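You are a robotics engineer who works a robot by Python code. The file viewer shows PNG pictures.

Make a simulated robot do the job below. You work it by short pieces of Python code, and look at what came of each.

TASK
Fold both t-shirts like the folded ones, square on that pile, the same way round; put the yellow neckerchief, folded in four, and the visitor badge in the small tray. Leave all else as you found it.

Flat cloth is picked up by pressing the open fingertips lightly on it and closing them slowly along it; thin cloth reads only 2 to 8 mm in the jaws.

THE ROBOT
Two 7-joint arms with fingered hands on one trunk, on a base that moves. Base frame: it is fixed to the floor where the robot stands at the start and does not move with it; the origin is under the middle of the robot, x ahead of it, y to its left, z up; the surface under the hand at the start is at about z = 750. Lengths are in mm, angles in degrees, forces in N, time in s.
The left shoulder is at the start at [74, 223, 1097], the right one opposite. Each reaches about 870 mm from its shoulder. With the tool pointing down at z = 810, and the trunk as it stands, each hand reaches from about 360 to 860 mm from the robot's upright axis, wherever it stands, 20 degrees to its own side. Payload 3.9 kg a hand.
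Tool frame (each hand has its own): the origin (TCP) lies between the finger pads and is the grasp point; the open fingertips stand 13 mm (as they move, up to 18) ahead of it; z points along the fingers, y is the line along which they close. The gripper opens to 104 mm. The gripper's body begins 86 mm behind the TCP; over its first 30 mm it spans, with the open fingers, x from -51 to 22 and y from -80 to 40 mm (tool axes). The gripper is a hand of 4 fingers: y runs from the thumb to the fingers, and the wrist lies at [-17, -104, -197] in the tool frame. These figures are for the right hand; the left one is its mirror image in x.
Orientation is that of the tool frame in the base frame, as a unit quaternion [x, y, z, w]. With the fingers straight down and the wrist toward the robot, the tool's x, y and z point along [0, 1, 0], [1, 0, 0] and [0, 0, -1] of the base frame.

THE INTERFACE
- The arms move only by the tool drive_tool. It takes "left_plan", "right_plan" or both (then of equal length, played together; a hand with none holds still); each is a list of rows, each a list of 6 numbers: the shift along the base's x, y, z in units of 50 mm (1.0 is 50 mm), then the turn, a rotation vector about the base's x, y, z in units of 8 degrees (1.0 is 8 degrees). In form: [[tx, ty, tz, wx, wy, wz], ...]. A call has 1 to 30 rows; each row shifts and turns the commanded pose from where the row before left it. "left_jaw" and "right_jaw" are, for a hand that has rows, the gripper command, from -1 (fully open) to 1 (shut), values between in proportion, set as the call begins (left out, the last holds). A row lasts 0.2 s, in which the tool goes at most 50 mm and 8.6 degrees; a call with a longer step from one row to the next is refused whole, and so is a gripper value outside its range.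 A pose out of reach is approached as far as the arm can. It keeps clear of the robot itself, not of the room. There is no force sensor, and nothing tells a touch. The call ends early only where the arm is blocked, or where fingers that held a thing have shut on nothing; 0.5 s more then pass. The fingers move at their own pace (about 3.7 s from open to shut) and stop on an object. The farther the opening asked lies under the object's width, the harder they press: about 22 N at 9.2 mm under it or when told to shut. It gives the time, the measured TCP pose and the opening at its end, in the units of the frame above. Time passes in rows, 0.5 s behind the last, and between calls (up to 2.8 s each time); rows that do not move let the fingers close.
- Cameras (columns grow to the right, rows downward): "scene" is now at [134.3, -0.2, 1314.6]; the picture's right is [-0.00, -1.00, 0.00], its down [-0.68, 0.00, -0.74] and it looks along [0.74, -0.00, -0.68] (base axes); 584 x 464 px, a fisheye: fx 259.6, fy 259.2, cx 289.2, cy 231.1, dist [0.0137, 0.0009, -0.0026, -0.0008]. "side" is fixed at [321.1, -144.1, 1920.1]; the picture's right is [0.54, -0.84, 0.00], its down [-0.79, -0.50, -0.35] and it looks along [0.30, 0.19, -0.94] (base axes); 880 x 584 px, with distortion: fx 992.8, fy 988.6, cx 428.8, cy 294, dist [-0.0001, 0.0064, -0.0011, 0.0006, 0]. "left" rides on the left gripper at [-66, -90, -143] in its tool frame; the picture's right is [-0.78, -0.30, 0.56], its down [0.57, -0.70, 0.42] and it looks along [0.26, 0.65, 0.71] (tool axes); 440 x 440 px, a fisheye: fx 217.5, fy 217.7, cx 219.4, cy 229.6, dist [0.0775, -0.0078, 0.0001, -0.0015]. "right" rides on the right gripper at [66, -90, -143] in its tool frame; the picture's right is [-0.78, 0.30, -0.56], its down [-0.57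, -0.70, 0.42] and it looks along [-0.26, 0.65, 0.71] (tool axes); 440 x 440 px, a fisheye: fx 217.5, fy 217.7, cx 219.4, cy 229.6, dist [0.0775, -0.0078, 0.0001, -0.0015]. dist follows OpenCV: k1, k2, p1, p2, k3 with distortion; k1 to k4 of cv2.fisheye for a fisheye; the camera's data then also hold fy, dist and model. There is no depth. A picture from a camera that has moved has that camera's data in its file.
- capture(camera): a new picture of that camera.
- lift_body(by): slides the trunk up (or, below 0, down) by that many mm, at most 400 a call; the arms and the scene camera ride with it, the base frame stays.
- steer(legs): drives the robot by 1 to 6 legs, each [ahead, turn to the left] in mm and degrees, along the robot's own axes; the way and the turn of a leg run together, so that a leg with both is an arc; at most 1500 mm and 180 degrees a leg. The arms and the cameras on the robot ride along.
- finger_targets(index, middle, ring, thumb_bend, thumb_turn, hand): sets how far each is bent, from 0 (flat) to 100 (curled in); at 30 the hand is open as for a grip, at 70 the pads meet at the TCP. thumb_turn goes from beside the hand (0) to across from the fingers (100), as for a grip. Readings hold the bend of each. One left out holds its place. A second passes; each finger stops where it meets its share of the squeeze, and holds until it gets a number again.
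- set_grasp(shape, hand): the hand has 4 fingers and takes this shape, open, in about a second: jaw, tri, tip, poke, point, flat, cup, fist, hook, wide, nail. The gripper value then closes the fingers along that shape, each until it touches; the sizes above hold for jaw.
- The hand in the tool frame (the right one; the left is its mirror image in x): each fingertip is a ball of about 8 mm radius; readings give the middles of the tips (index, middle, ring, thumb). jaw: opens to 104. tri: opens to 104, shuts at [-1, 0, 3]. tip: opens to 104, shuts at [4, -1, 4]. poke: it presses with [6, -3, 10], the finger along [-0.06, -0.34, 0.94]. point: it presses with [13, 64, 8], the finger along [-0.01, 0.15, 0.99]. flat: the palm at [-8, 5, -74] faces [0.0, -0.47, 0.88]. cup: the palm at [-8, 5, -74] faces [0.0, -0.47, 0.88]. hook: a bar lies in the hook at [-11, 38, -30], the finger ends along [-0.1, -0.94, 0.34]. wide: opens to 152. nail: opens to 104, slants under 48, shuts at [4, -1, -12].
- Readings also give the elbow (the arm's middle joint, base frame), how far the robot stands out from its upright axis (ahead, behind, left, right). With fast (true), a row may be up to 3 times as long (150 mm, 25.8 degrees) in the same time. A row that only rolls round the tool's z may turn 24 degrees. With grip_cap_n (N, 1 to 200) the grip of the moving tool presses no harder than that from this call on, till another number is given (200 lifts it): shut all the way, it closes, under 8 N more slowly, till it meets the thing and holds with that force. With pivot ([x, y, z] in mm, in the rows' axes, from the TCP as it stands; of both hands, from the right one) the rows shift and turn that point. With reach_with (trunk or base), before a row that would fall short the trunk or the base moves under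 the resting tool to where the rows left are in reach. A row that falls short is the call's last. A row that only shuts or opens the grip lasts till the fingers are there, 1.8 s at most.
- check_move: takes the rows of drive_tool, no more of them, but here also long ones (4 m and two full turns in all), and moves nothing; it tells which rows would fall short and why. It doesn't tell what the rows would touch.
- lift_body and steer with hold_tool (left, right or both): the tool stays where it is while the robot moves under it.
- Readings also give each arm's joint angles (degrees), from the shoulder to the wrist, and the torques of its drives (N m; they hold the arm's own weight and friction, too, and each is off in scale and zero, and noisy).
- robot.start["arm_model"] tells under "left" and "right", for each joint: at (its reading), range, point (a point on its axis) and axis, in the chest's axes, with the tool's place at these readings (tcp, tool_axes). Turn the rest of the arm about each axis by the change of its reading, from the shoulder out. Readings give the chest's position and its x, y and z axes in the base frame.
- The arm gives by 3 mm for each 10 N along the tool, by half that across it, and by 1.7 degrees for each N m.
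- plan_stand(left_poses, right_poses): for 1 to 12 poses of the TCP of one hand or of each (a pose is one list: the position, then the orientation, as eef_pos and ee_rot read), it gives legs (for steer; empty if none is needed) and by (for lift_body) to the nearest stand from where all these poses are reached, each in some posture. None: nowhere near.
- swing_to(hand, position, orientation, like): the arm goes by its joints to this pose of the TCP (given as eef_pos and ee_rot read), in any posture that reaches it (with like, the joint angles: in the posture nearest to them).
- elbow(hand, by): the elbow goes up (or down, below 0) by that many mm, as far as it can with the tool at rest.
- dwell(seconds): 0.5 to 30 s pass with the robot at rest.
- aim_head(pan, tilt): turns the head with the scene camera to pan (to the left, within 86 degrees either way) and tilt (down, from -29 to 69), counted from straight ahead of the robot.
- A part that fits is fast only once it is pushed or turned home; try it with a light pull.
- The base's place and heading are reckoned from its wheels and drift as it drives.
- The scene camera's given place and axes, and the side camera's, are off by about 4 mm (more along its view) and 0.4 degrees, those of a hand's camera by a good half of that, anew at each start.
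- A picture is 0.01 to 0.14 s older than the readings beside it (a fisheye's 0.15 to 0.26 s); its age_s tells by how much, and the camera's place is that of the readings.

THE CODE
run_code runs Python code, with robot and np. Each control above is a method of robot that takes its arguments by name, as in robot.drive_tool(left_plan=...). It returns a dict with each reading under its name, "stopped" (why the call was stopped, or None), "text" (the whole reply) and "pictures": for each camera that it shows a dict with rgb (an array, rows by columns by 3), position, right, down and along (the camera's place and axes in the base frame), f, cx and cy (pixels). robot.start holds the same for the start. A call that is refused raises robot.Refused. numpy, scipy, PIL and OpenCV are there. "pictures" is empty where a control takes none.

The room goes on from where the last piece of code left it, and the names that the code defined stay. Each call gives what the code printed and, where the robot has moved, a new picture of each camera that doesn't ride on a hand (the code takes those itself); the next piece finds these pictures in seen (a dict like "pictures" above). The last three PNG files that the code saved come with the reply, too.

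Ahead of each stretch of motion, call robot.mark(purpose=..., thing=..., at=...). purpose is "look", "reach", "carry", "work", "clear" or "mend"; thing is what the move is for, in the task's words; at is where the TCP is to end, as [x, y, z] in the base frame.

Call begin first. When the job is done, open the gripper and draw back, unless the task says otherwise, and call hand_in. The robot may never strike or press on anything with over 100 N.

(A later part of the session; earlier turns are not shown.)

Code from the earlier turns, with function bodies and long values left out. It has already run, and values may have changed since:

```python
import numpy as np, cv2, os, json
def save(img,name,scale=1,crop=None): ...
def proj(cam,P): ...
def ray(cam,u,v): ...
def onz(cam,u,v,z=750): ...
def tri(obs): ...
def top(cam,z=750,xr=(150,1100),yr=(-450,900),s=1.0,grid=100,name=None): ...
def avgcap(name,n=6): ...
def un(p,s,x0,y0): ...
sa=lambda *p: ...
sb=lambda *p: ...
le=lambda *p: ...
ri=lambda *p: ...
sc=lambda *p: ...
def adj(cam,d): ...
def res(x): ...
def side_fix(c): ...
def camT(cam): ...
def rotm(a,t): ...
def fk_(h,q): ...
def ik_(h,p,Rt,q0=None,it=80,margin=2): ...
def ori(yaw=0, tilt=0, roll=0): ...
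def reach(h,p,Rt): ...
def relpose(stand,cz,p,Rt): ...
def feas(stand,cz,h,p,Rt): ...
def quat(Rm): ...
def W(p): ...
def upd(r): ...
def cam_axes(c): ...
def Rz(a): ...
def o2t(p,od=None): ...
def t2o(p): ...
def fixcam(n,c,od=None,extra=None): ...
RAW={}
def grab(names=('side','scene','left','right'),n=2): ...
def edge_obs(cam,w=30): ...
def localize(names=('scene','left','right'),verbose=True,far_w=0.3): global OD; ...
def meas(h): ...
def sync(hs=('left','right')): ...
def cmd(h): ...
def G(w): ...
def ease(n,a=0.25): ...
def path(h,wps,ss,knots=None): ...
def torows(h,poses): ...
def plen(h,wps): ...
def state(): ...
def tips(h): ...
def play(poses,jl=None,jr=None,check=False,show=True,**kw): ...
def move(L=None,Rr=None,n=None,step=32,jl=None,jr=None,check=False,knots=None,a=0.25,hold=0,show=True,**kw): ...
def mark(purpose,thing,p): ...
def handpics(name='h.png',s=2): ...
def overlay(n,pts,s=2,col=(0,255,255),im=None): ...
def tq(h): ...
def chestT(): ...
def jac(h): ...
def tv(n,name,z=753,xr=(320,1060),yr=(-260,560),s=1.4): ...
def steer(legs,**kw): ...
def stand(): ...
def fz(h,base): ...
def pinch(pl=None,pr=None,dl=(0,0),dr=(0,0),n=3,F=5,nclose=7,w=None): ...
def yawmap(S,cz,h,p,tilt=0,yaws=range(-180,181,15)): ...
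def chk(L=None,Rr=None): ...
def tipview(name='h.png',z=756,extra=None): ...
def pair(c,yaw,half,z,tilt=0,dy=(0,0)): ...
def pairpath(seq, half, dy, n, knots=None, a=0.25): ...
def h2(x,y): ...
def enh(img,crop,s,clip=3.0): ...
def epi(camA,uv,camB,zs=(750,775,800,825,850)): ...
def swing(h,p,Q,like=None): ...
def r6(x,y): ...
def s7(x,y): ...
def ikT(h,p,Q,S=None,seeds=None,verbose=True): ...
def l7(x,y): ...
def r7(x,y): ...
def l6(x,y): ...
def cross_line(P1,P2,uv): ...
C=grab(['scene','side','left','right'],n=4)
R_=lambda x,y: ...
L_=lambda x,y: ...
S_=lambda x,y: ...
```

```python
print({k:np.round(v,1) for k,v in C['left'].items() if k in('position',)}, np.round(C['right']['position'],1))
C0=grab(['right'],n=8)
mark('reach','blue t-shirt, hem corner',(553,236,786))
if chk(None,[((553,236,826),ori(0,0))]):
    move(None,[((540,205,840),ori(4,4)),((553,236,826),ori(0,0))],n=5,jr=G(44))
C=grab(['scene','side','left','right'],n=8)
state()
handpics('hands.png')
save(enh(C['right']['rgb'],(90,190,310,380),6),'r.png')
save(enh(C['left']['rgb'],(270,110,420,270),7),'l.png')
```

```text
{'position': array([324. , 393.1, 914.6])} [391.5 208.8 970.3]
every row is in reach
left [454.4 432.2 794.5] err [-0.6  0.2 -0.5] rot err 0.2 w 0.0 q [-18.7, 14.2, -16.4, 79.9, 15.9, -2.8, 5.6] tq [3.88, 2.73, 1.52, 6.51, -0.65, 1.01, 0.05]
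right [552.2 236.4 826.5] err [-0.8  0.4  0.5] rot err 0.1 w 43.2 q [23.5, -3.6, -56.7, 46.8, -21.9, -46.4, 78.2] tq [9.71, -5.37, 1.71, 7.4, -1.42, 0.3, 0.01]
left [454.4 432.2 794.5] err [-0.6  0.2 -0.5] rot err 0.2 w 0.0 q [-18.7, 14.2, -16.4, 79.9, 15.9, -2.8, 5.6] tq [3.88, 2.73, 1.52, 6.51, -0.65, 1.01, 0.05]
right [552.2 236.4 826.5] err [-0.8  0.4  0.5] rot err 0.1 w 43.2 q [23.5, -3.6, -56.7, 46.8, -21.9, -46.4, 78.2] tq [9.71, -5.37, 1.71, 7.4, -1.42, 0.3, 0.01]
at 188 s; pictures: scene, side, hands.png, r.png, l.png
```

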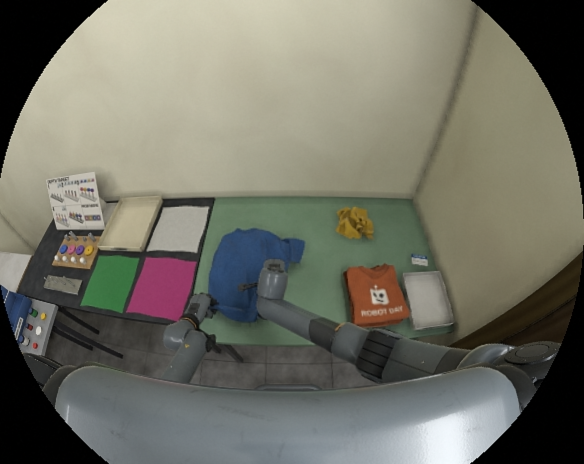

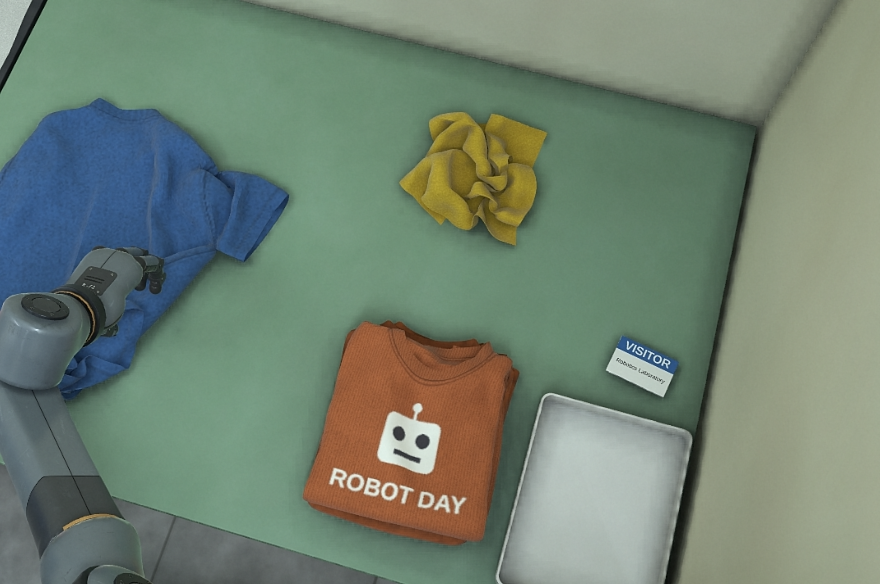

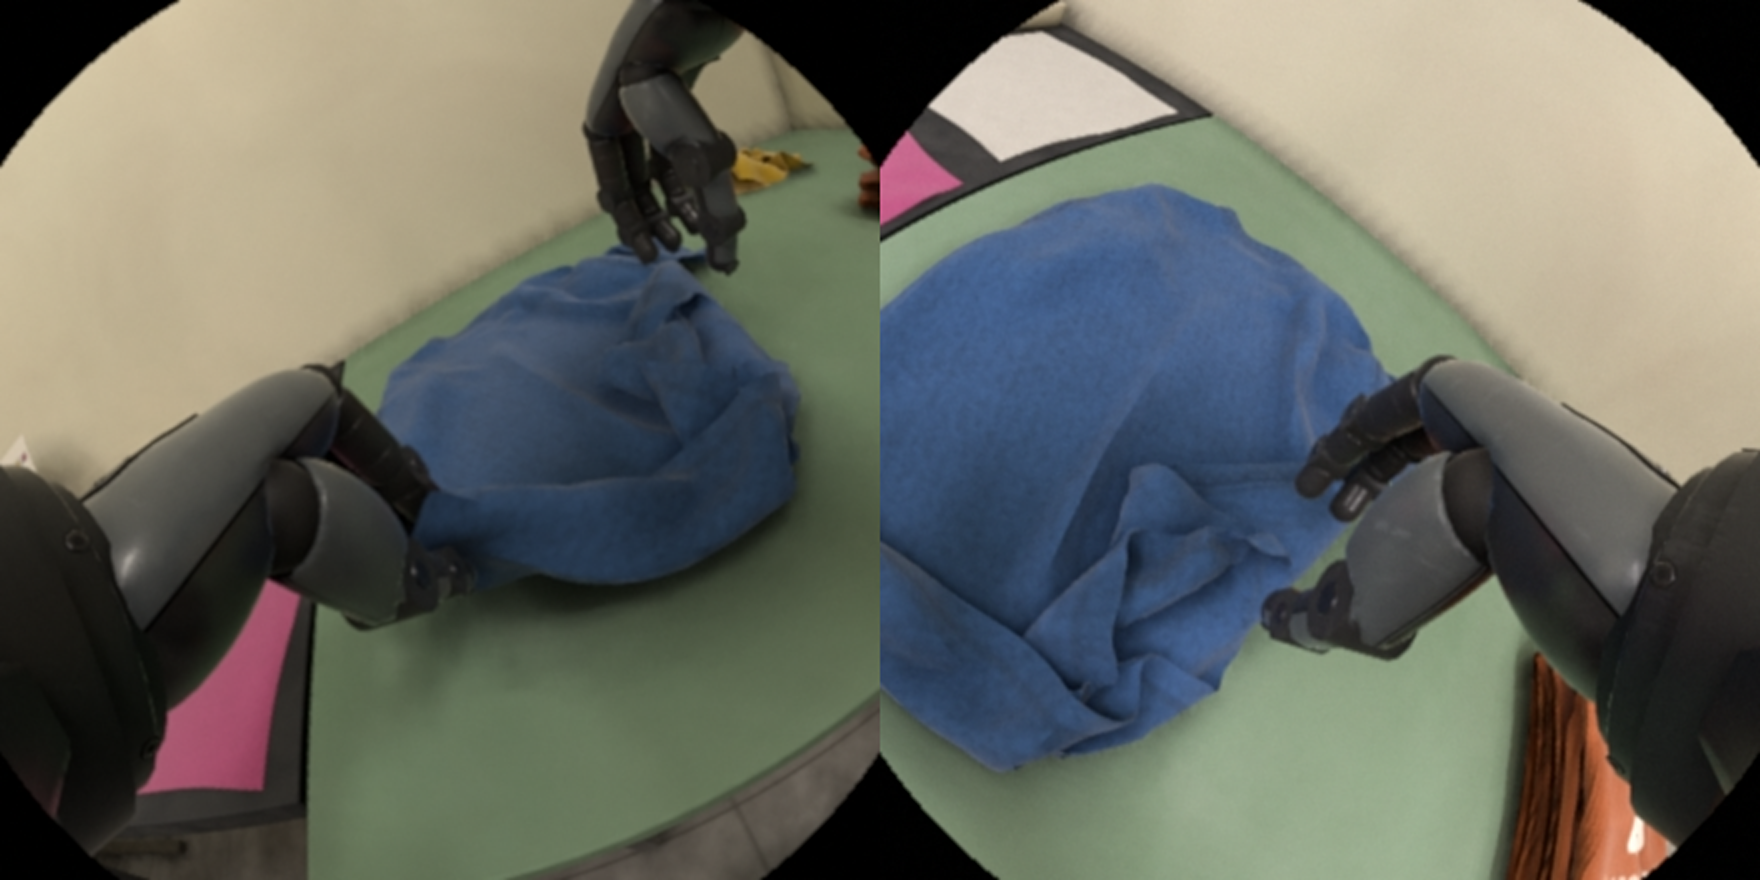

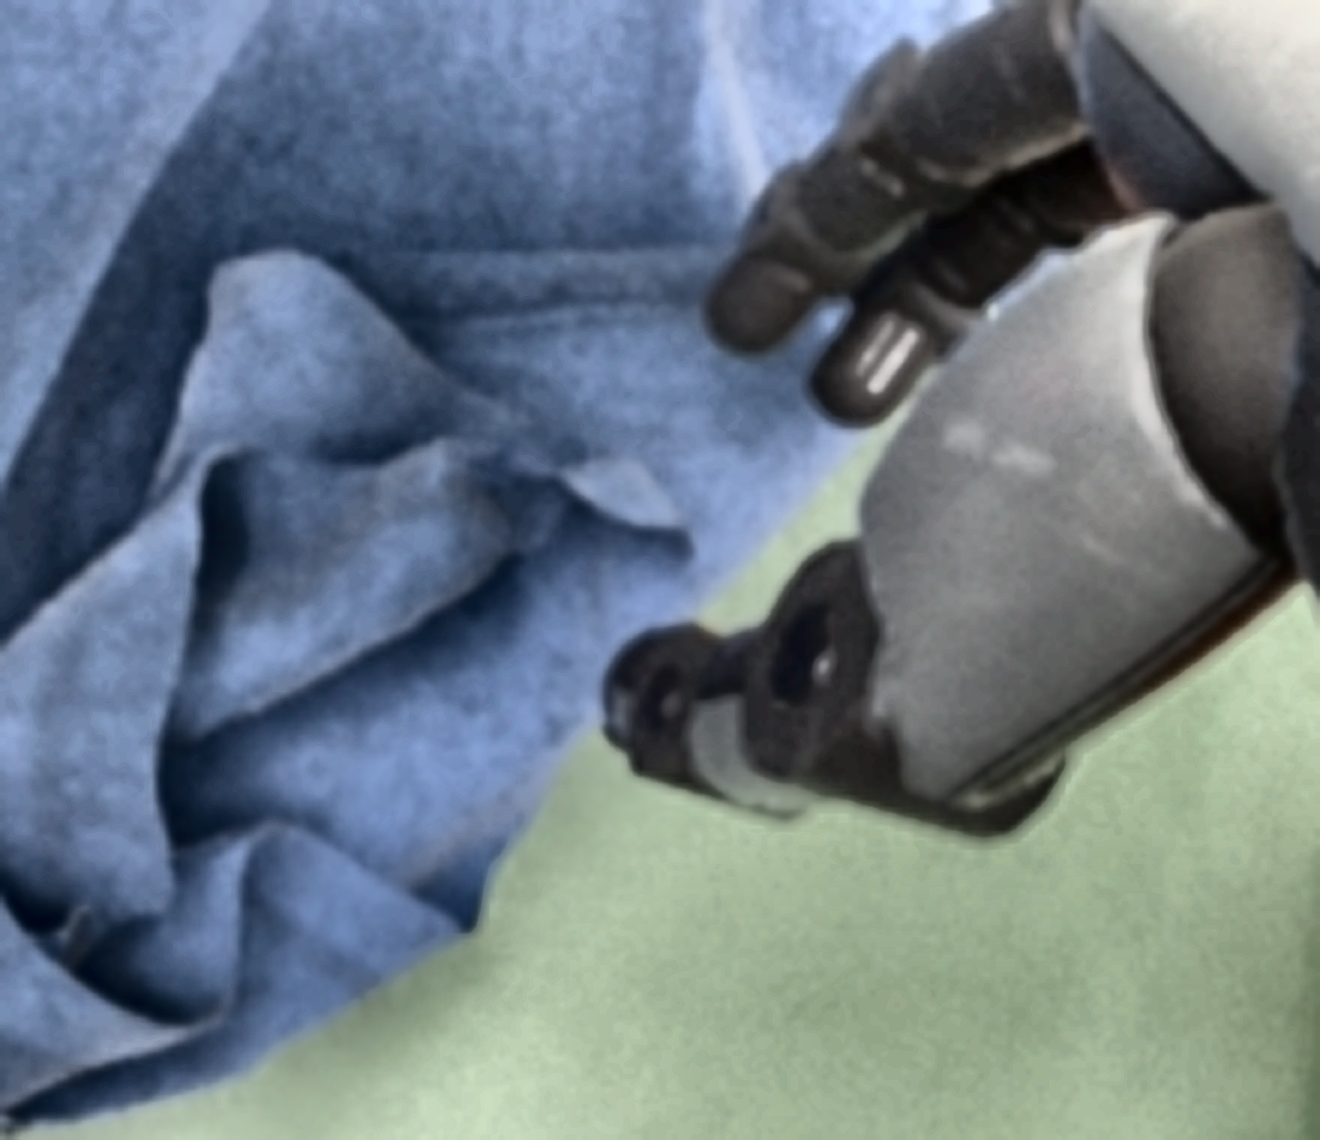

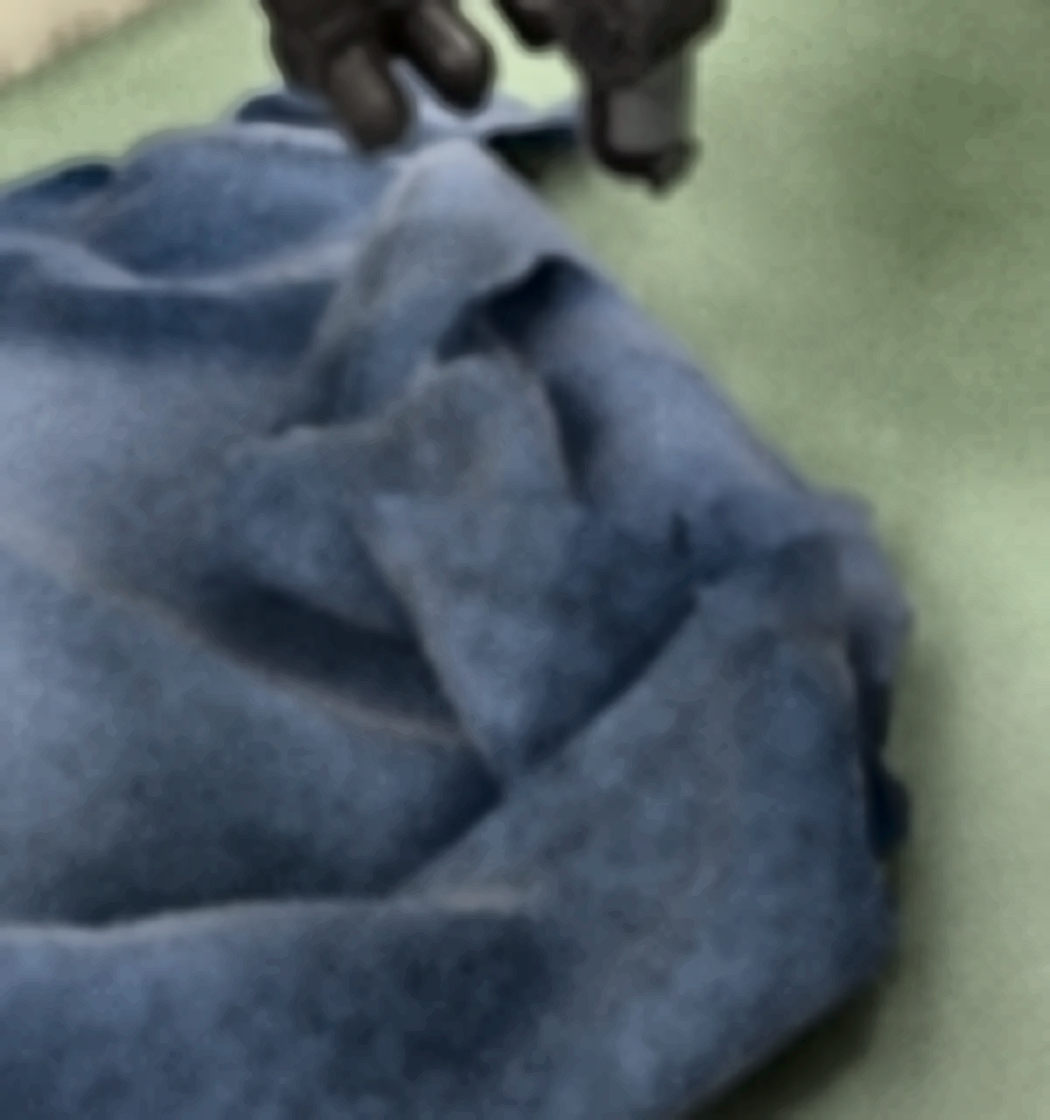

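```python
import cv2
from scipy import ndimage as ndi
R0=lambda x,y:(C0['right'],x/7,y/7+150)
R1=lambda x,y:(C['right'],x/6+90,y/6+190)
print('corner',tri([R0(1132,575),R1(692,548)]))
print('corner up',tri([R0(1085,478),R1(640,462)]))
print('lip',tri([R0(930,425),R1(440,440)]))
print('tube end',tri([R0(990,530),R1(520,552)]))
print('bump',tri([R0(810,260),R1(280,253)]))
print('pt',tri([R0(680,348),R1(222,455)]))
print('pt2',tri([R0(615,650),R1(270,828)]))
print('pt6',tri([R0(810,905),R1(470,930)]))
def sample(cam,P):
    uv=proj(cam,P.reshape(-1,3))
    uv=np.asarray(uv)
    if uv.shape[0]==2 and uv.shape[1]!=2: uv=uv.T
    g=cam['rgb'].astype(np.float32).mean(2)
    return cv2.remap(g,uv[:,0].reshape(P.shape[:2]).astype(np.float32),uv[:,1].reshape(P.shape[:2]).astype(np.float32),cv2.INTER_LINEAR)
def sweep(ca,cb,ur,vr,zs,win=13,hp=5):
    U,V=np.meshgrid(np.arange(ur[1],ur[0],-1.),np.arange(vr[1],vr[0],-1.),indexing='ij')
    sc=[]
    for z in zs:
        P=np.stack([U,V,np.full_like(U,z)],-1)
        a=sample(ca,P);b=sample(cb,P)
        a=a-ndi.gaussian_filter(a,hp);b=b-ndi.gaussian_filter(b,hp)
        f=lambda x:ndi.gaussian_filter(x,win/2.5)
        sc.append(f(a*b)/np.sqrt(f(a*a)*f(b*b)+1e-6))
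    sc=np.array(sc)
    return U,V,np.array(zs)[sc.argmax(0)],sc.max(0)
U,V,Z,Sc=sweep(C0['right'],C['right'],(480,630),(190,320),np.arange(748,812,1.5))
print('     '+' '.join('%7d'%v for v in V[0,::10]))
for i in range(0,U.shape[0],10):
    print('%4d '%U[i,0]+' '.join('%3d(%2d)'%(Z[i,j],Sc[i,j]*100) for j in range(0,U.shape[1],10)))
```

```text
corner (array([561.14, 222.25, 785.21]), array([0.8, 0.8]))
corner up (array([567.18, 238.49, 788.91]), array([0.4, 0.4]))
lip (array([558.67, 265.76, 778.55]), array([3.6, 3.6]))
tube end (array([548.78, 245.59, 780.48]), array([3.9, 3.9]))
bump (array([573.14, 304.85, 773.13]), array([2.9, 2.9]))
pt (array([530.83, 295.74, 786.69]), array([1., 1.]))
pt2 (array([488.47, 264.46, 785.57]), array([0.6, 0.6]))
pt6 (array([491.96, 224.27, 762.63]), array([0.5, 0.5]))
         320     310     300     290     280     270     260     250     240     230     220     210     200
 630 797(56) 811(53) 755(59) 758(63) 760(64) 778(48) 769(46) 770(59) 772(58) 772(57) 799(44) 776(46) 788(40)
 620 782(50) 784(27) 770(24) 793(34) 763(26) 770(23) 770(56) 772(73) 775(60) 775(26) 781(20) 791(31) 790(47)
 610 782(45) 787(41) 787(29) 791(26) 767(58) 769(67) 770(71) 772(71) 773(38) 790(23) 797(29) 760(37) 806(27)
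 600 797(34) 766(36) 767(37) 782(23) 767(67) 767(81) 769(78) 749(57) 775(51) 806(37) 811(24) 811(23) 799(17)
 590 767(15) 790(11) 787(22) 800(16) 767(45) 764(61) 755(65) 755(57) 808(61) 809(50) 791(23) 793(23) 794(37)
 580 769(33) 748(25) 748(28) 790(12) 773(26) 794(36) 755(46) 760(44) 809(53) 811(51) 811(51) 803(34) 778(37)
 570 754(71) 754(59) 767(53) 791(60) 790(56) 796(43) 799(47) 757(44) 791(55) 791(33) 809(47) 808(48) 779(57)
 560 758(70) 760(57) 763(44) 793(56) 794(61) 782(56) 802(27) 796(51) 794(83) 793(75) 806(50) 781(50) 782(64)
 550 764(61) 766(33) 769( 8) 793(40) 779(81) 779(73) 772(21) 797(65) 794(75) 793(59) 757(67) 757(72) 785(52)
 540 767(42) 769(42) 770(18) 776(32) 779(45) 779(65) 781(66) 781(82) 779(67) 775(37) 763(29) 770(50) 770(26)
 530 811(28) 811(49) 776(62) 778(79) 785(28) 787(63) 784(86) 782(91) 781(66) 770(25) 778(37) 778(39) 811(22)
 520 773(37) 779(58) 779(84) 781(84) 784(61) 785(68) 784(89) 782(82) 779(48) 769(11) 748(33) 757(30) 809(48)
 510 811(33) 779(72) 779(87) 782(74) 785(76) 785(83) 784(87) 781(76) 778(62) 755(33) 754(59) 754(58) 755(67)
 500 772(49) 778(74) 779(72) 785(61) 785(79) 785(80) 784(69) 784(65) 781(69) 811(37) 752(58) 748(61) 755(70)
 490 773(68) 775(61) 776(51) 763(64) 767(66) 782(47) 779(34) 784(48) 782(71) 755(31) 754(46) 749(65) 754(60)
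at 188 s; pictures: none, as the robot has not moved
```

```python
move(None,[((559,238,791),ori(0,0))],n=3,jr=G(38))
C=grab(['scene','side','left','right'],n=4)
print(np.round(tips('right'),1))
save(enh(C['right']['rgb'],(90,190,310,380),5),'r.png')
save(enh(C['left']['rgb'],(270,110,420,270),6),'l.png')
```

```text
left [454.4 431.9 794.5] err [-0.6 -0.1 -0.5] rot err 0.2 w 0.0 q [-18.7, 14.2, -16.4, 79.8, 15.9, -2.8, 5.6] tq [3.74, 2.9, 1.74, 6.64, -0.67, 0.95, 0.05]
right [558.3 238.6 791.6] err [-0.7  0.6  0.6] rot err 0.4 w 38.9 q [31.1, -8.3, -66.8, 27.7, -18.8, -37.1, 91.0] tq [10.05, -4.99, 1.39, 6.21, -1.13, -0.04, 0.01]
[[584.5 247.7 787.9]
 [585.6 228.2 787.5]
 [584.9 207.1 791.9]
 [530.4 239.  788.3]]
at 189 s; pictures: scene, side, r.png, l.png
```

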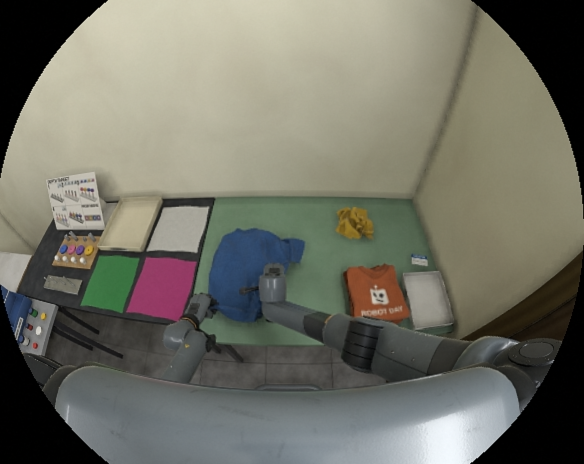

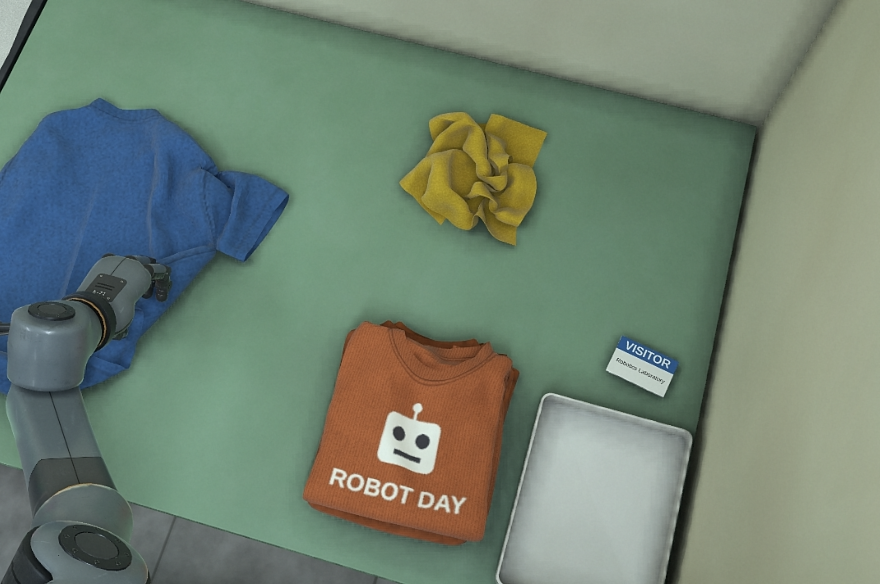

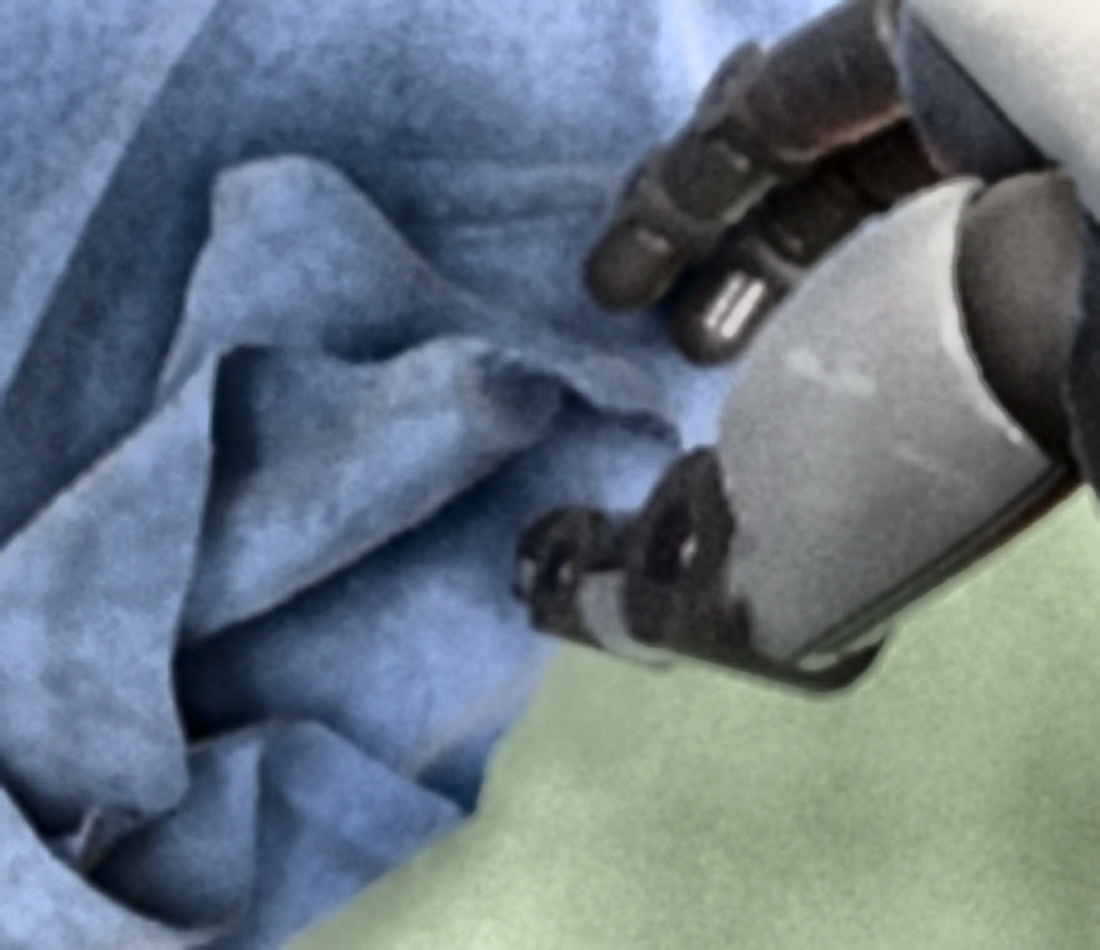

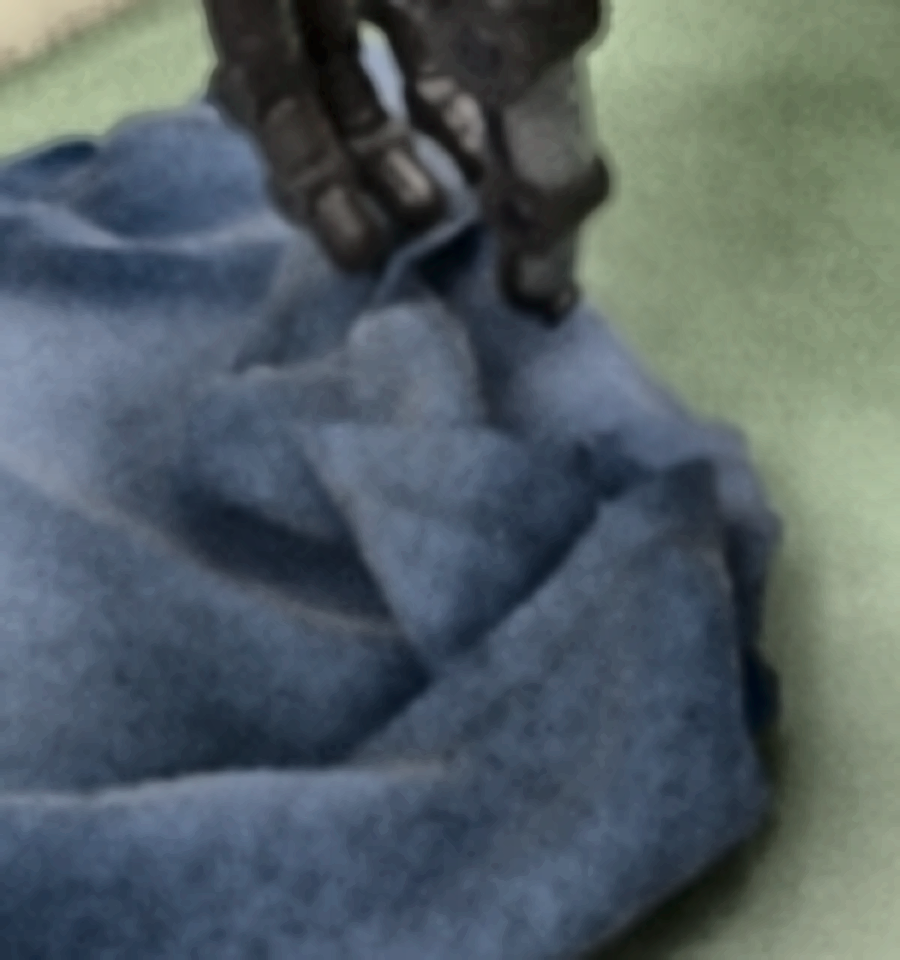

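```python
move(None,[((559,239,789),ori(0,1))],n=1,jr=1,hold=7,show=False)
mark('work','blue t-shirt, spread it out',(510,190,870))
move(None,[((553,234,820),ori(0,5)),((515,195,865),ori(3,14))],n=5)
C=grab(['scene','side','left','right'],n=2)
handpics('hands.png')
save(enh(C['side']['rgb'],(0,180,300,440),4),'s.png')
```

```text
left [454.5 431.9 794.6] err [-0.5 -0.1 -0.4] rot err 0.2 w 0.0 q [-18.8, 14.2, -16.4, 80.0, 15.9, -2.9, 5.7] tq [3.18, 1.83, 1.96, 6.52, -0.74, 0.94, -0.01]
right [514.  195.5 865.1] err [-1.   0.5  0.1] rot err 0.3 w 0.0 q [18.4, 17.4, -72.2, 73.2, -34.6, -53.4, 96.7] tq [7.78, -2.96, 3.25, 6.77, -1.39, -0.16, 0.04]
at 193 s; pictures: scene, side, hands.png, s.png
```

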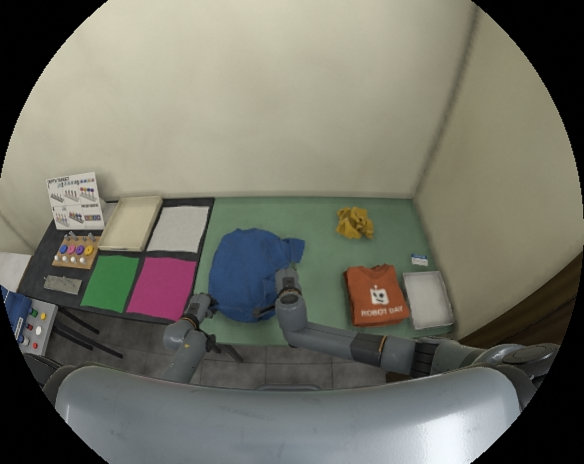

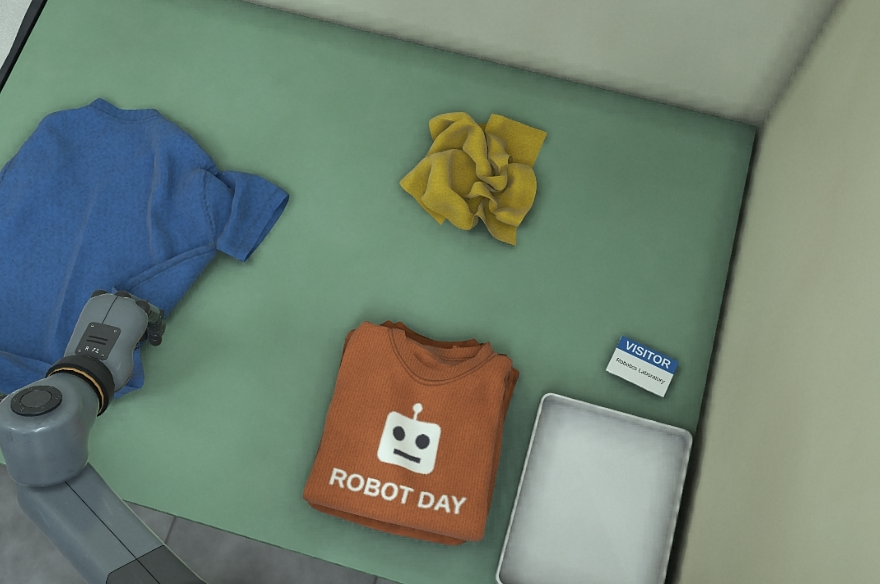

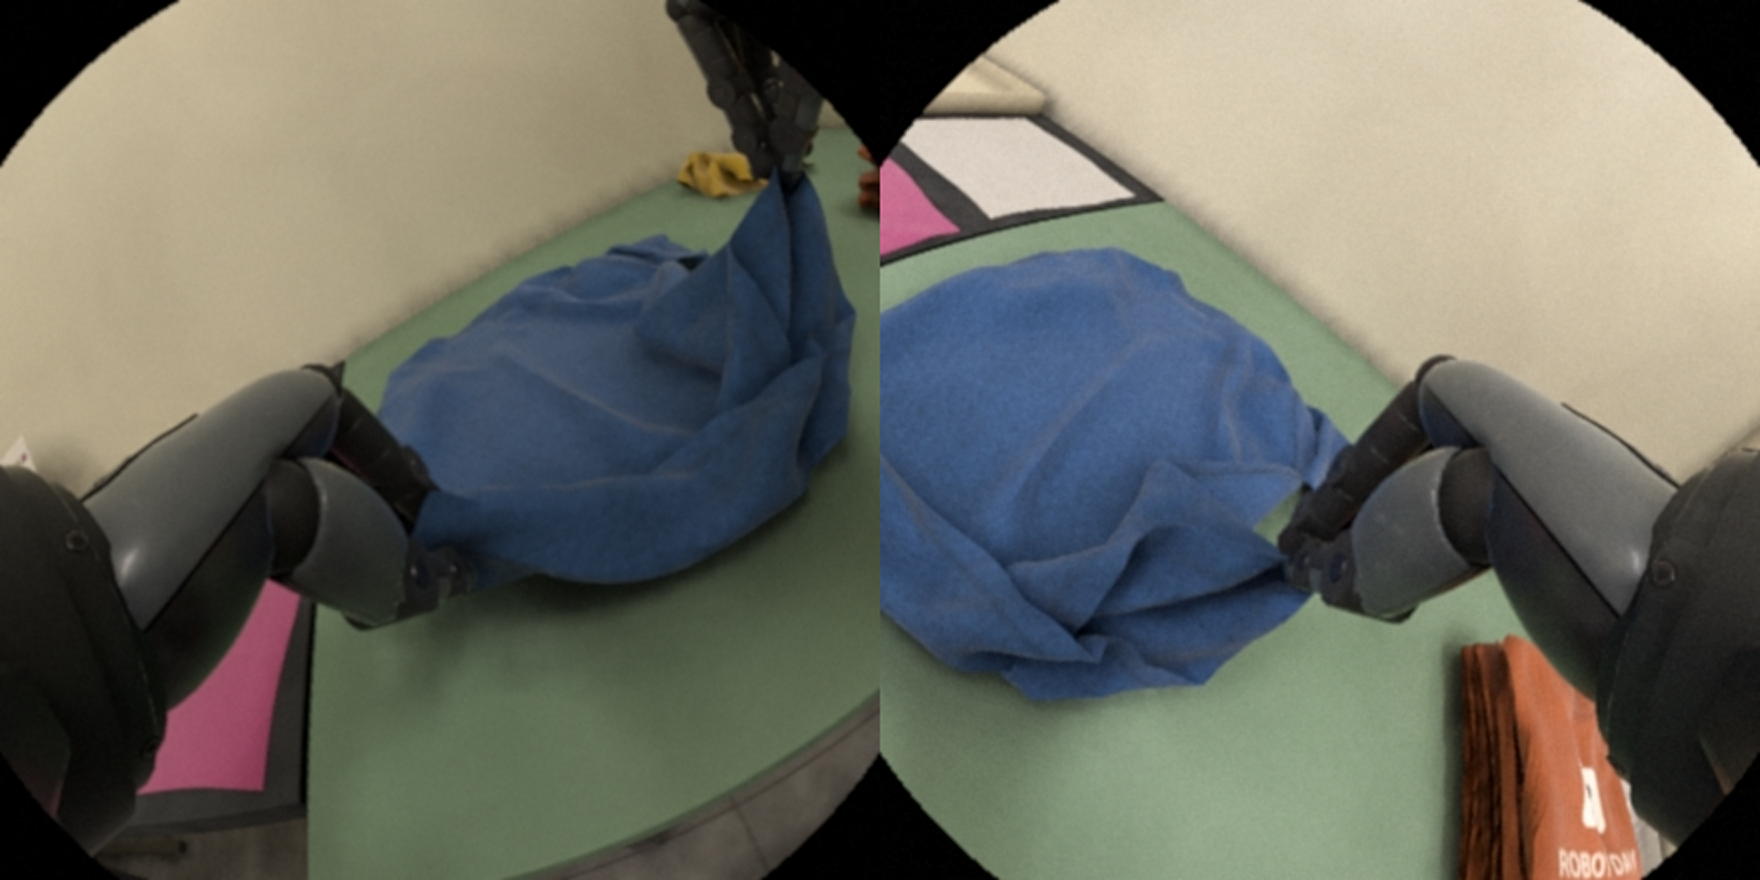

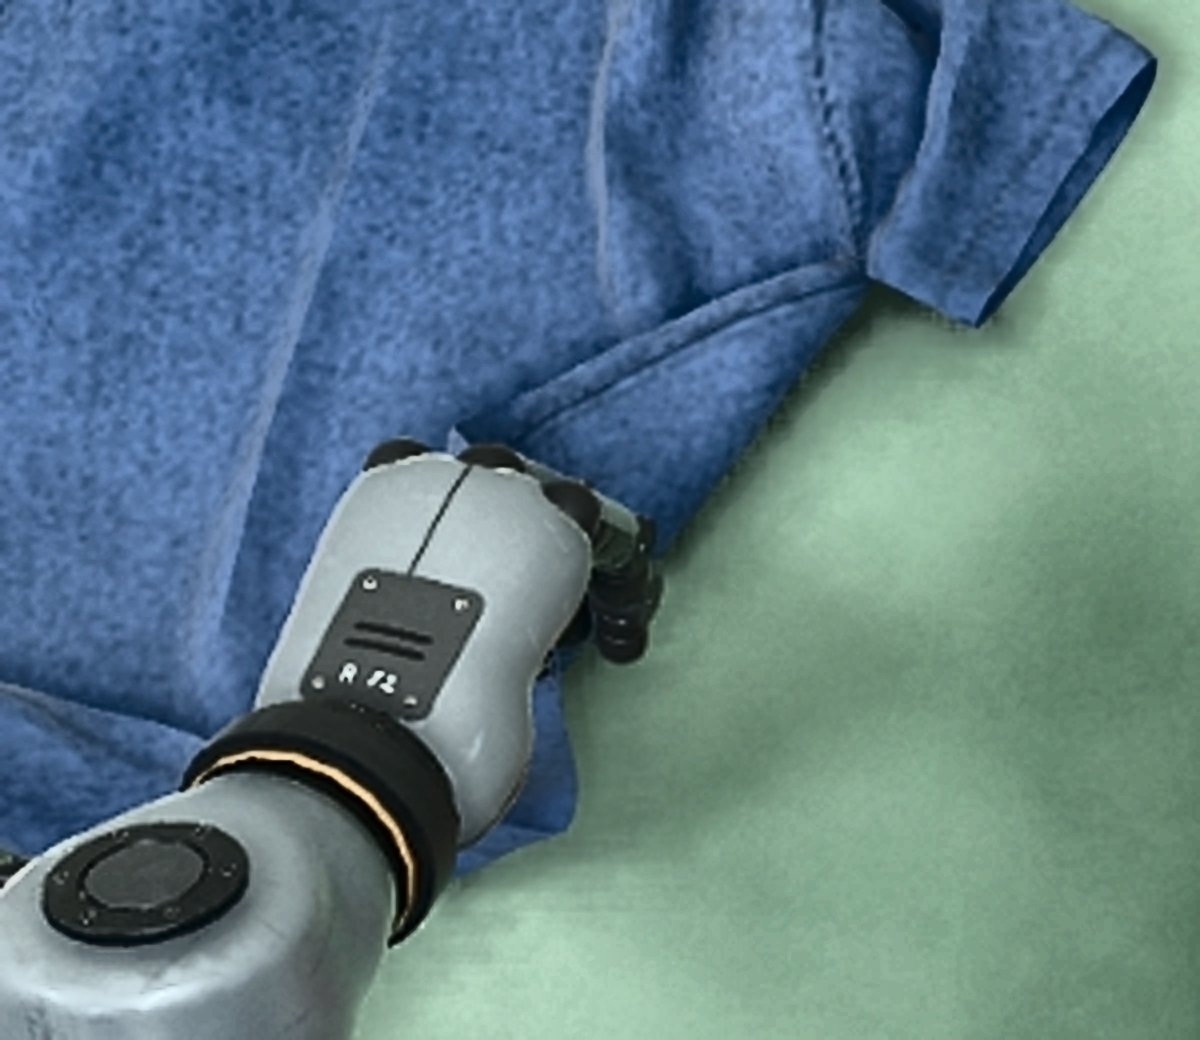

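```python
C=grab(['scene','side','left','right'],n=6)
save(enh(C['right']['rgb'],(20,200,260,370),6),'r.png')
save(enh(C['left']['rgb'],(290,50,440,280),6),'l.png')
```

```text
at 193 s; pictures: r.png, l.png
```

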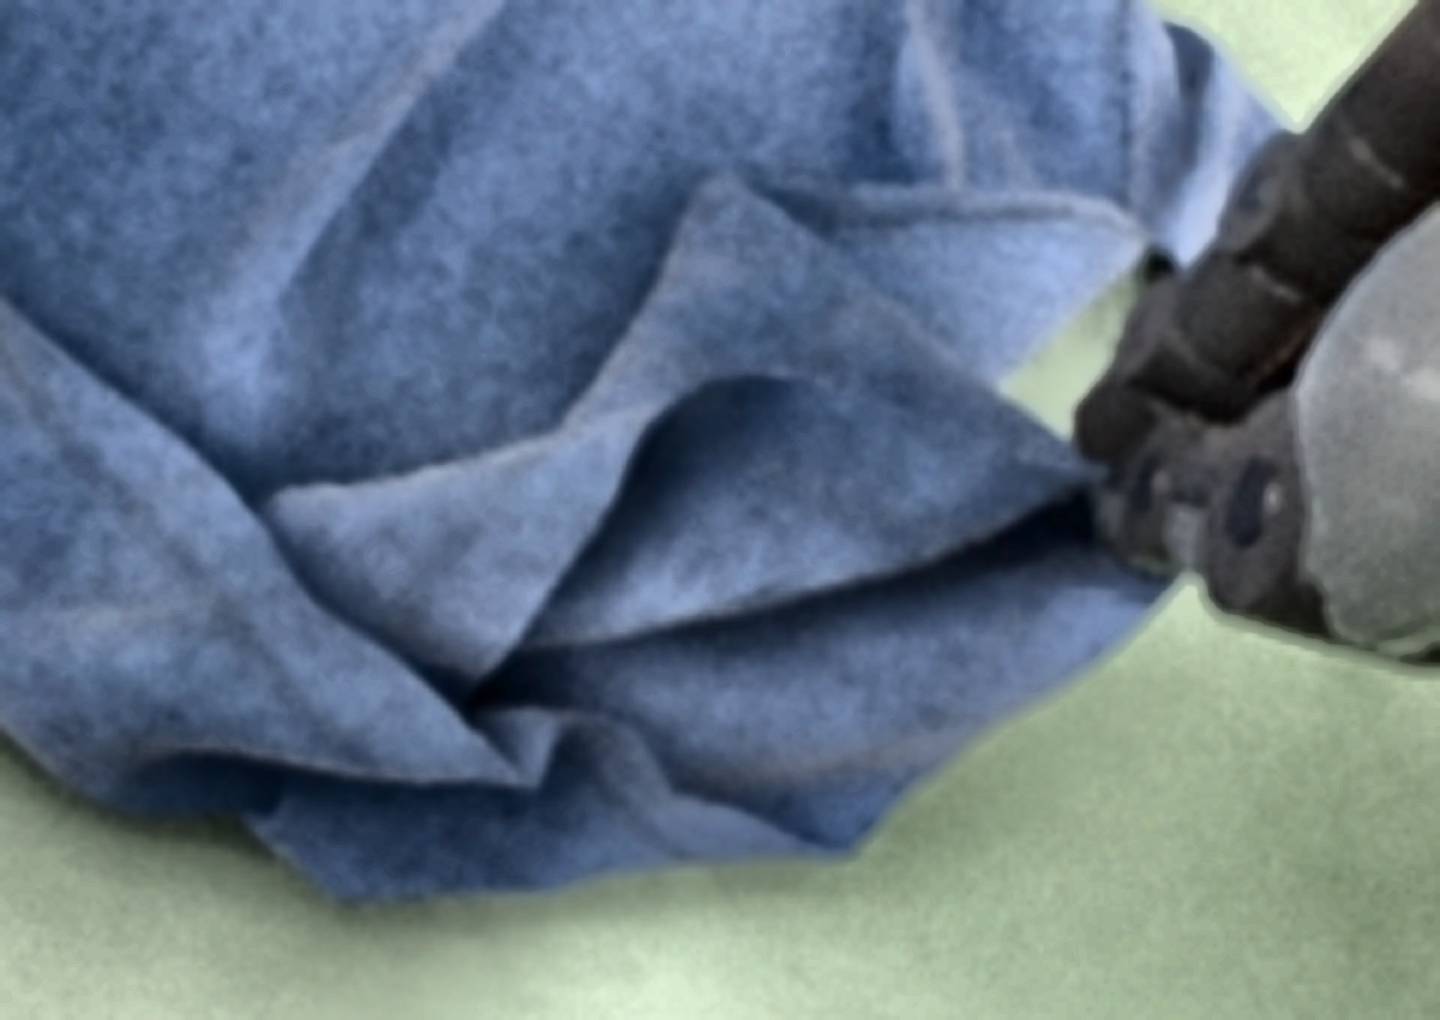

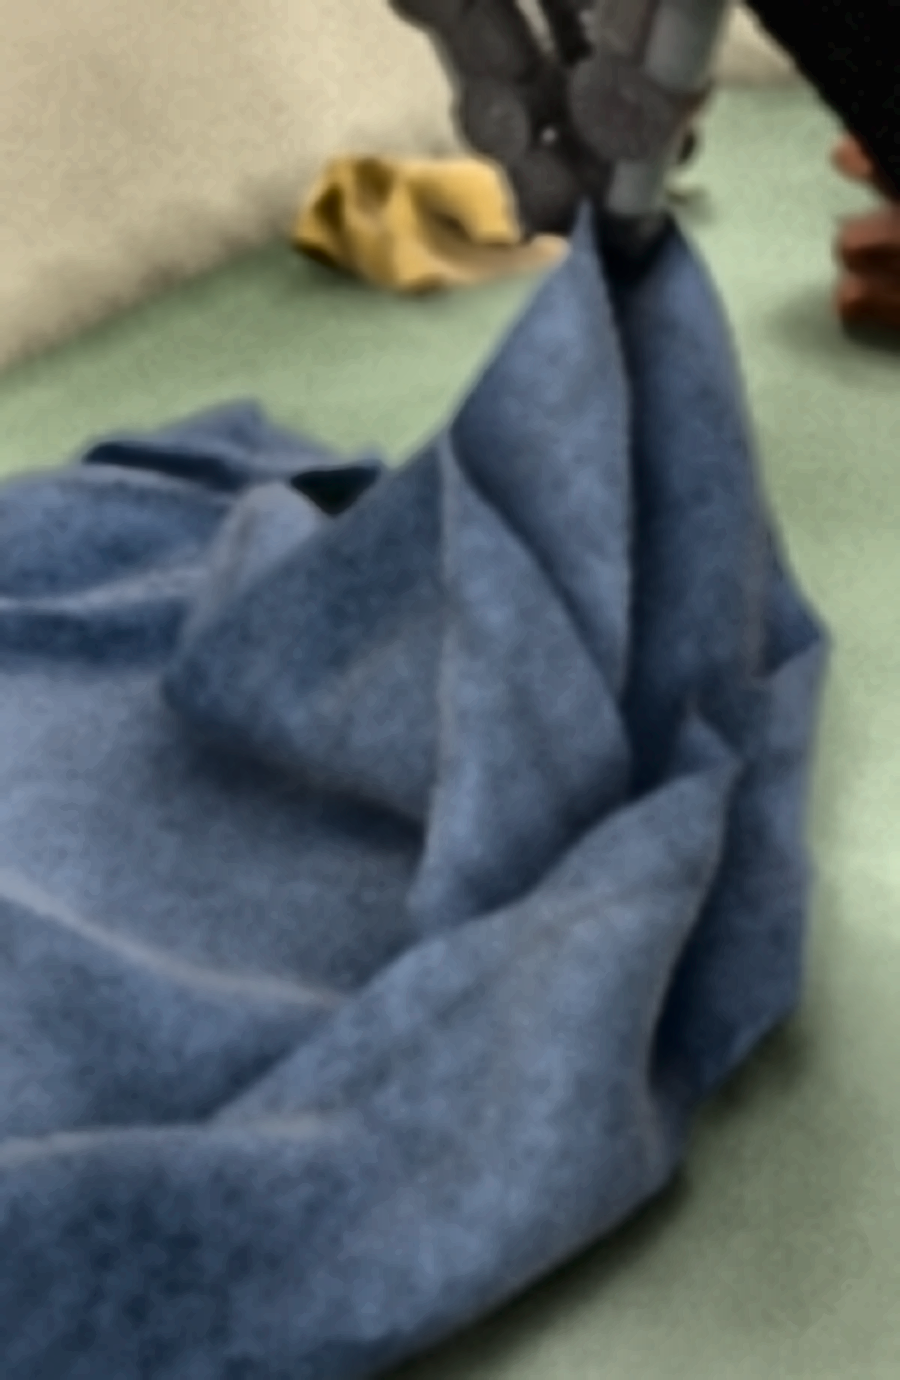

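```python
for h in ('left','right'):
    am=robot.start['arm_model'][h]
    print(h,[j['range'] for j in am['joints']] if 'joints' in am else am)
print(stand())
import dis
print(feas.__doc__, ikT.__doc__, yawmap.__doc__)
S=(166,190,0)
for cz in (1426,1300):
  for h,p in (('left',(800,30,1230)),('left',(800,260,1020)),('left',(800,505,790)),('right',(500,30,1230)),('right',(500,260,1020)),('right',(500,505,790))):
    for t in (0,30):
        print(cz,h,p,t,end=' '); r=yawmap(S,cz,h,p,t,range(-120,121,15)); 
        if r is not None: print(r)
```

```text
left {'at': [11.52, 36.39, 1.3, 138.22, 32.65, -105.91, 28.59], 'range': [[-66.0, 170.0], [-23.0, 147.0], [-147.0, 147.0], [2.0, 144.0], [-164.0, 164.0], [-115.0, 115.0], [-172.0, 172.0]], 'point': [[69.9, 153.5, 0.1], [74.0, 222.9, 0.5], [90.3, 273.9, -67.8], [157.7, 391.6, -220.9], [238.9, 351.6, -153.2], [381.1, 297.6, 32.2], [414.0, 297.7, -11.9]], 'axis': [[0.0, -0.9553, -0.2956], [0.9798, -0.059, 0.1909], [-0.1887, -0.5877, 0.7867], [0.088, -0.808, -0.5825], [-0.5109, 0.4654, -0.7227], [-0.3873, -0.8752, -0.2898], [-0.5979, -0.0008, 0.8015]], 'slides': [False, False, False, False, False, False, False], 'tcp': [484.5, 281.2, -165.0], 'tool_axes': [[0.0043, 1.0, 0.0042], [1.0, -0.0043, -0.0049], [-0.0048, 0.0043, -1.0]]}
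right {'at': [17.9, 14.08, -11.79, 137.02, 7.64, -115.0, 23.86], 'range': [[-66.0, 170.0], [-23.0, 147.0], [-147.0, 147.0], [2.0, 144.0], [-164.0, 164.0], [-115.0, 115.0], [-172.0, 172.0]], 'point': [[69.9, -153.6, 0.1], [76.2, -222.8, 1.0], [102.8, -242.7, -79.1], [192.6, -280.5, -259.0], [263.6, -239.3, -181.3], [378.3, -211.4, 27.5], [411.3, -211.1, -16.5]], 'axis': [[0.0, -0.9554, 0.2955], [-0.9516, -0.0908, -0.2937], [0.307, -0.229, -0.9237], [0.2107, -0.9302, 0.3006], [0.4081, 0.3631, 0.8376], [0.3269, -0.9148, 0.2373], [0.6, 0.007, -0.7999]], 'slides': [False, False, False, False, False, False, False], 'tcp': [482.2, -193.1, -169.2], 'tool_axes': [[-0.0037, 1.0, 0.0059], [1.0, 0.0037, -0.0022], [-0.0022, 0.0059, -1.0]]}
[  19.72  175.44    0.27 1425.8 ]
None None None
1426 left (800, 30, 1230) 0 ..##########.....
1426 left (800, 30, 1230) 30 ..#########......
1426 left (800, 260, 1020) 0 .##############..
1426 left (800, 260, 1020) 30 ..###########....
1426 left (800, 505, 790) 0 ........####.....
1426 left (800, 505, 790) 30 .........#.......
1426 right (500, 30, 1230) 0 .#...#........###
1426 right (500, 30, 1230) 30 ...###.......####
1426 right (500, 260, 1020) 0 ....#############
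1426 right (500, 260, 1020) 30 .....############
1426 right (500, 505, 790) 0 .................
1426 right (500, 505, 790) 30 .................
1300 left (800, 30, 1230) 0 ..##########.....
1300 left (800, 30, 1230) 30 .###########.....
1300 left (800, 260, 1020) 0 #################
1300 left (800, 260, 1020) 30 .#############...
1300 left (800, 505, 790) 0 ....############.
1300 left (800, 505, 790) 30 .....#########...
1300 right (500, 30, 1230) 0 .#............###
1300 right (500, 30, 1230) 30 ##..##........###
1300 right (500, 260, 1020) 0 ..#...###########
1300 right (500, 260, 1020) 30 .....############
1300 right (500, 505, 790) 0 ..........######.
1300 right (500, 505, 790) 30 ..........######.
at 193 s; pictures: none, as the robot has not moved
```

```python
for S in ((63,178,0),(110,178,0)):
 for cz in (1187,1270):
  for h,p,ts in (('left',(790,40,1230),(20,50)),('left',(790,505,790),(0,20)),('right',(500,40,1230),(0,25,50)),('right',(500,270,1020),(10,35)),('right',(500,505,790),(0,25))):
    for t in ts:
        print(S[0],cz,'%5s'%h,'%18s'%(p,),'%2d'%t,end=' '); r=yawmap(S,cz,h,p,t,range(-90,121,15)); 
        if r is not None: print(r)
```

```text
63 1187  left    (790, 40, 1230) 20 ..######.......
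63 1187  left    (790, 40, 1230) 50 .########......
63 1187  left    (790, 505, 790)  0 ...#########...
63 1187  left    (790, 505, 790) 20 ...#########...
63 1187 right    (500, 40, 1230)  0 ###############
63 1187 right    (500, 40, 1230) 25 #####....######
63 1187 right    (500, 40, 1230) 50 #####....######
63 1187 right   (500, 270, 1020) 10 ###############
63 1187 right   (500, 270, 1020) 35 ....###########
63 1187 right    (500, 505, 790)  0 .......#######.
63 1187 right    (500, 505, 790) 25 .......#######.
63 1270  left    (790, 40, 1230) 20 .#######.......
63 1270  left    (790, 40, 1230) 50 .########......
63 1270  left    (790, 505, 790)  0 .....######....
63 1270  left    (790, 505, 790) 20 ....#######....
63 1270 right    (500, 40, 1230)  0 ###############
63 1270 right    (500, 40, 1230) 25 ###.##...######
63 1270 right    (500, 40, 1230) 50 #####.....#####
63 1270 right   (500, 270, 1020) 10 ###############
63 1270 right   (500, 270, 1020) 35 ....###########
63 1270 right    (500, 505, 790)  0 .........###...
63 1270 right    (500, 505, 790) 25 ........#####..
110 1187  left    (790, 40, 1230) 20 .########......
110 1187  left    (790, 40, 1230) 50 #########......
110 1187  left    (790, 505, 790)  0 ..############.
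110 1187  left    (790, 505, 790) 20 ..###########..
110 1187 right    (500, 40, 1230)  0 ###############
110 1187 right    (500, 40, 1230) 25 ###.......#####
110 1187 right    (500, 40, 1230) 50 .####......####
110 1187 right   (500, 270, 1020) 10 ###############
110 1187 right   (500, 270, 1020) 35 .#..###########
110 1187 right    (500, 505, 790)  0 .......########
110 1187 right    (500, 505, 790) 25 .......########
110 1270  left    (790, 40, 1230) 20 #########......
110 1270  left    (790, 40, 1230) 50 #########......
110 1270  left    (790, 505, 790)  0 ...#########...
110 1270  left    (790, 505, 790) 20 ...#########...
110 1270 right    (500, 40, 1230)  0 ####.....######
110 1270 right    (500, 40, 1230) 25 ##..#......####
110 1270 right    (500, 40, 1230) 50 #####......####
110 1270 right   (500, 270, 1020) 10 ##.############
110 1270 right   (500, 270, 1020) 35 ....###########
110 1270 right    (500, 505, 790)  0 ........#####..
110 1270 right    (500, 505, 790) 25 ........######.
at 193 s; pictures: none, as the robot has not moved
```

```python
mark('work','blue t-shirt, spread it out',(558,195,865))
steer([[43,0]])
print(stand())
r=robot.lift_body(by=-239,hold_tool='both'); print(r['stopped']); upd(r); sync()
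print(stand())
C=grab(['scene','side','left','right'],n=2)
localize(); C={n:fixcam(n,RAW[n]) for n in RAW}
sync(); state(); print(stand())
handpics('hands.png')
```

```text
[  64.    175.91    0.28 1425.8 ]
None
[  61.97  176.1     0.28 1187.6 ]
OD [  4.78   4.64 -16.66]
scene {'near': (37, 0.3), 'far': (65, 2.0), 'left': (35, -0.0), 'right': (20, 0.8)}
left [497.3 432.5 796. ] err [0. 0. 0.] rot err 0.0 w 0.0 q [-32.2, 20.6, -10.7, 129.8, 11.0, -38.4, 15.3] tq [2.08, 3.1, 2.44, 7.82, -0.81, 1.07, 0.01]
right [556.6 196.3 865.7] err [0. 0. 0.] rot err 0.0 w 0.0 q [22.6, 23.8, -61.5, 115.6, -16.1, -83.7, 69.1] tq [8.98, -2.45, 4.37, 7.5, -1.73, 0.51, 0.12]
[  61.62  177.09    0.21 1187.6 ]
at 199 s; pictures: scene, side, hands.png
```

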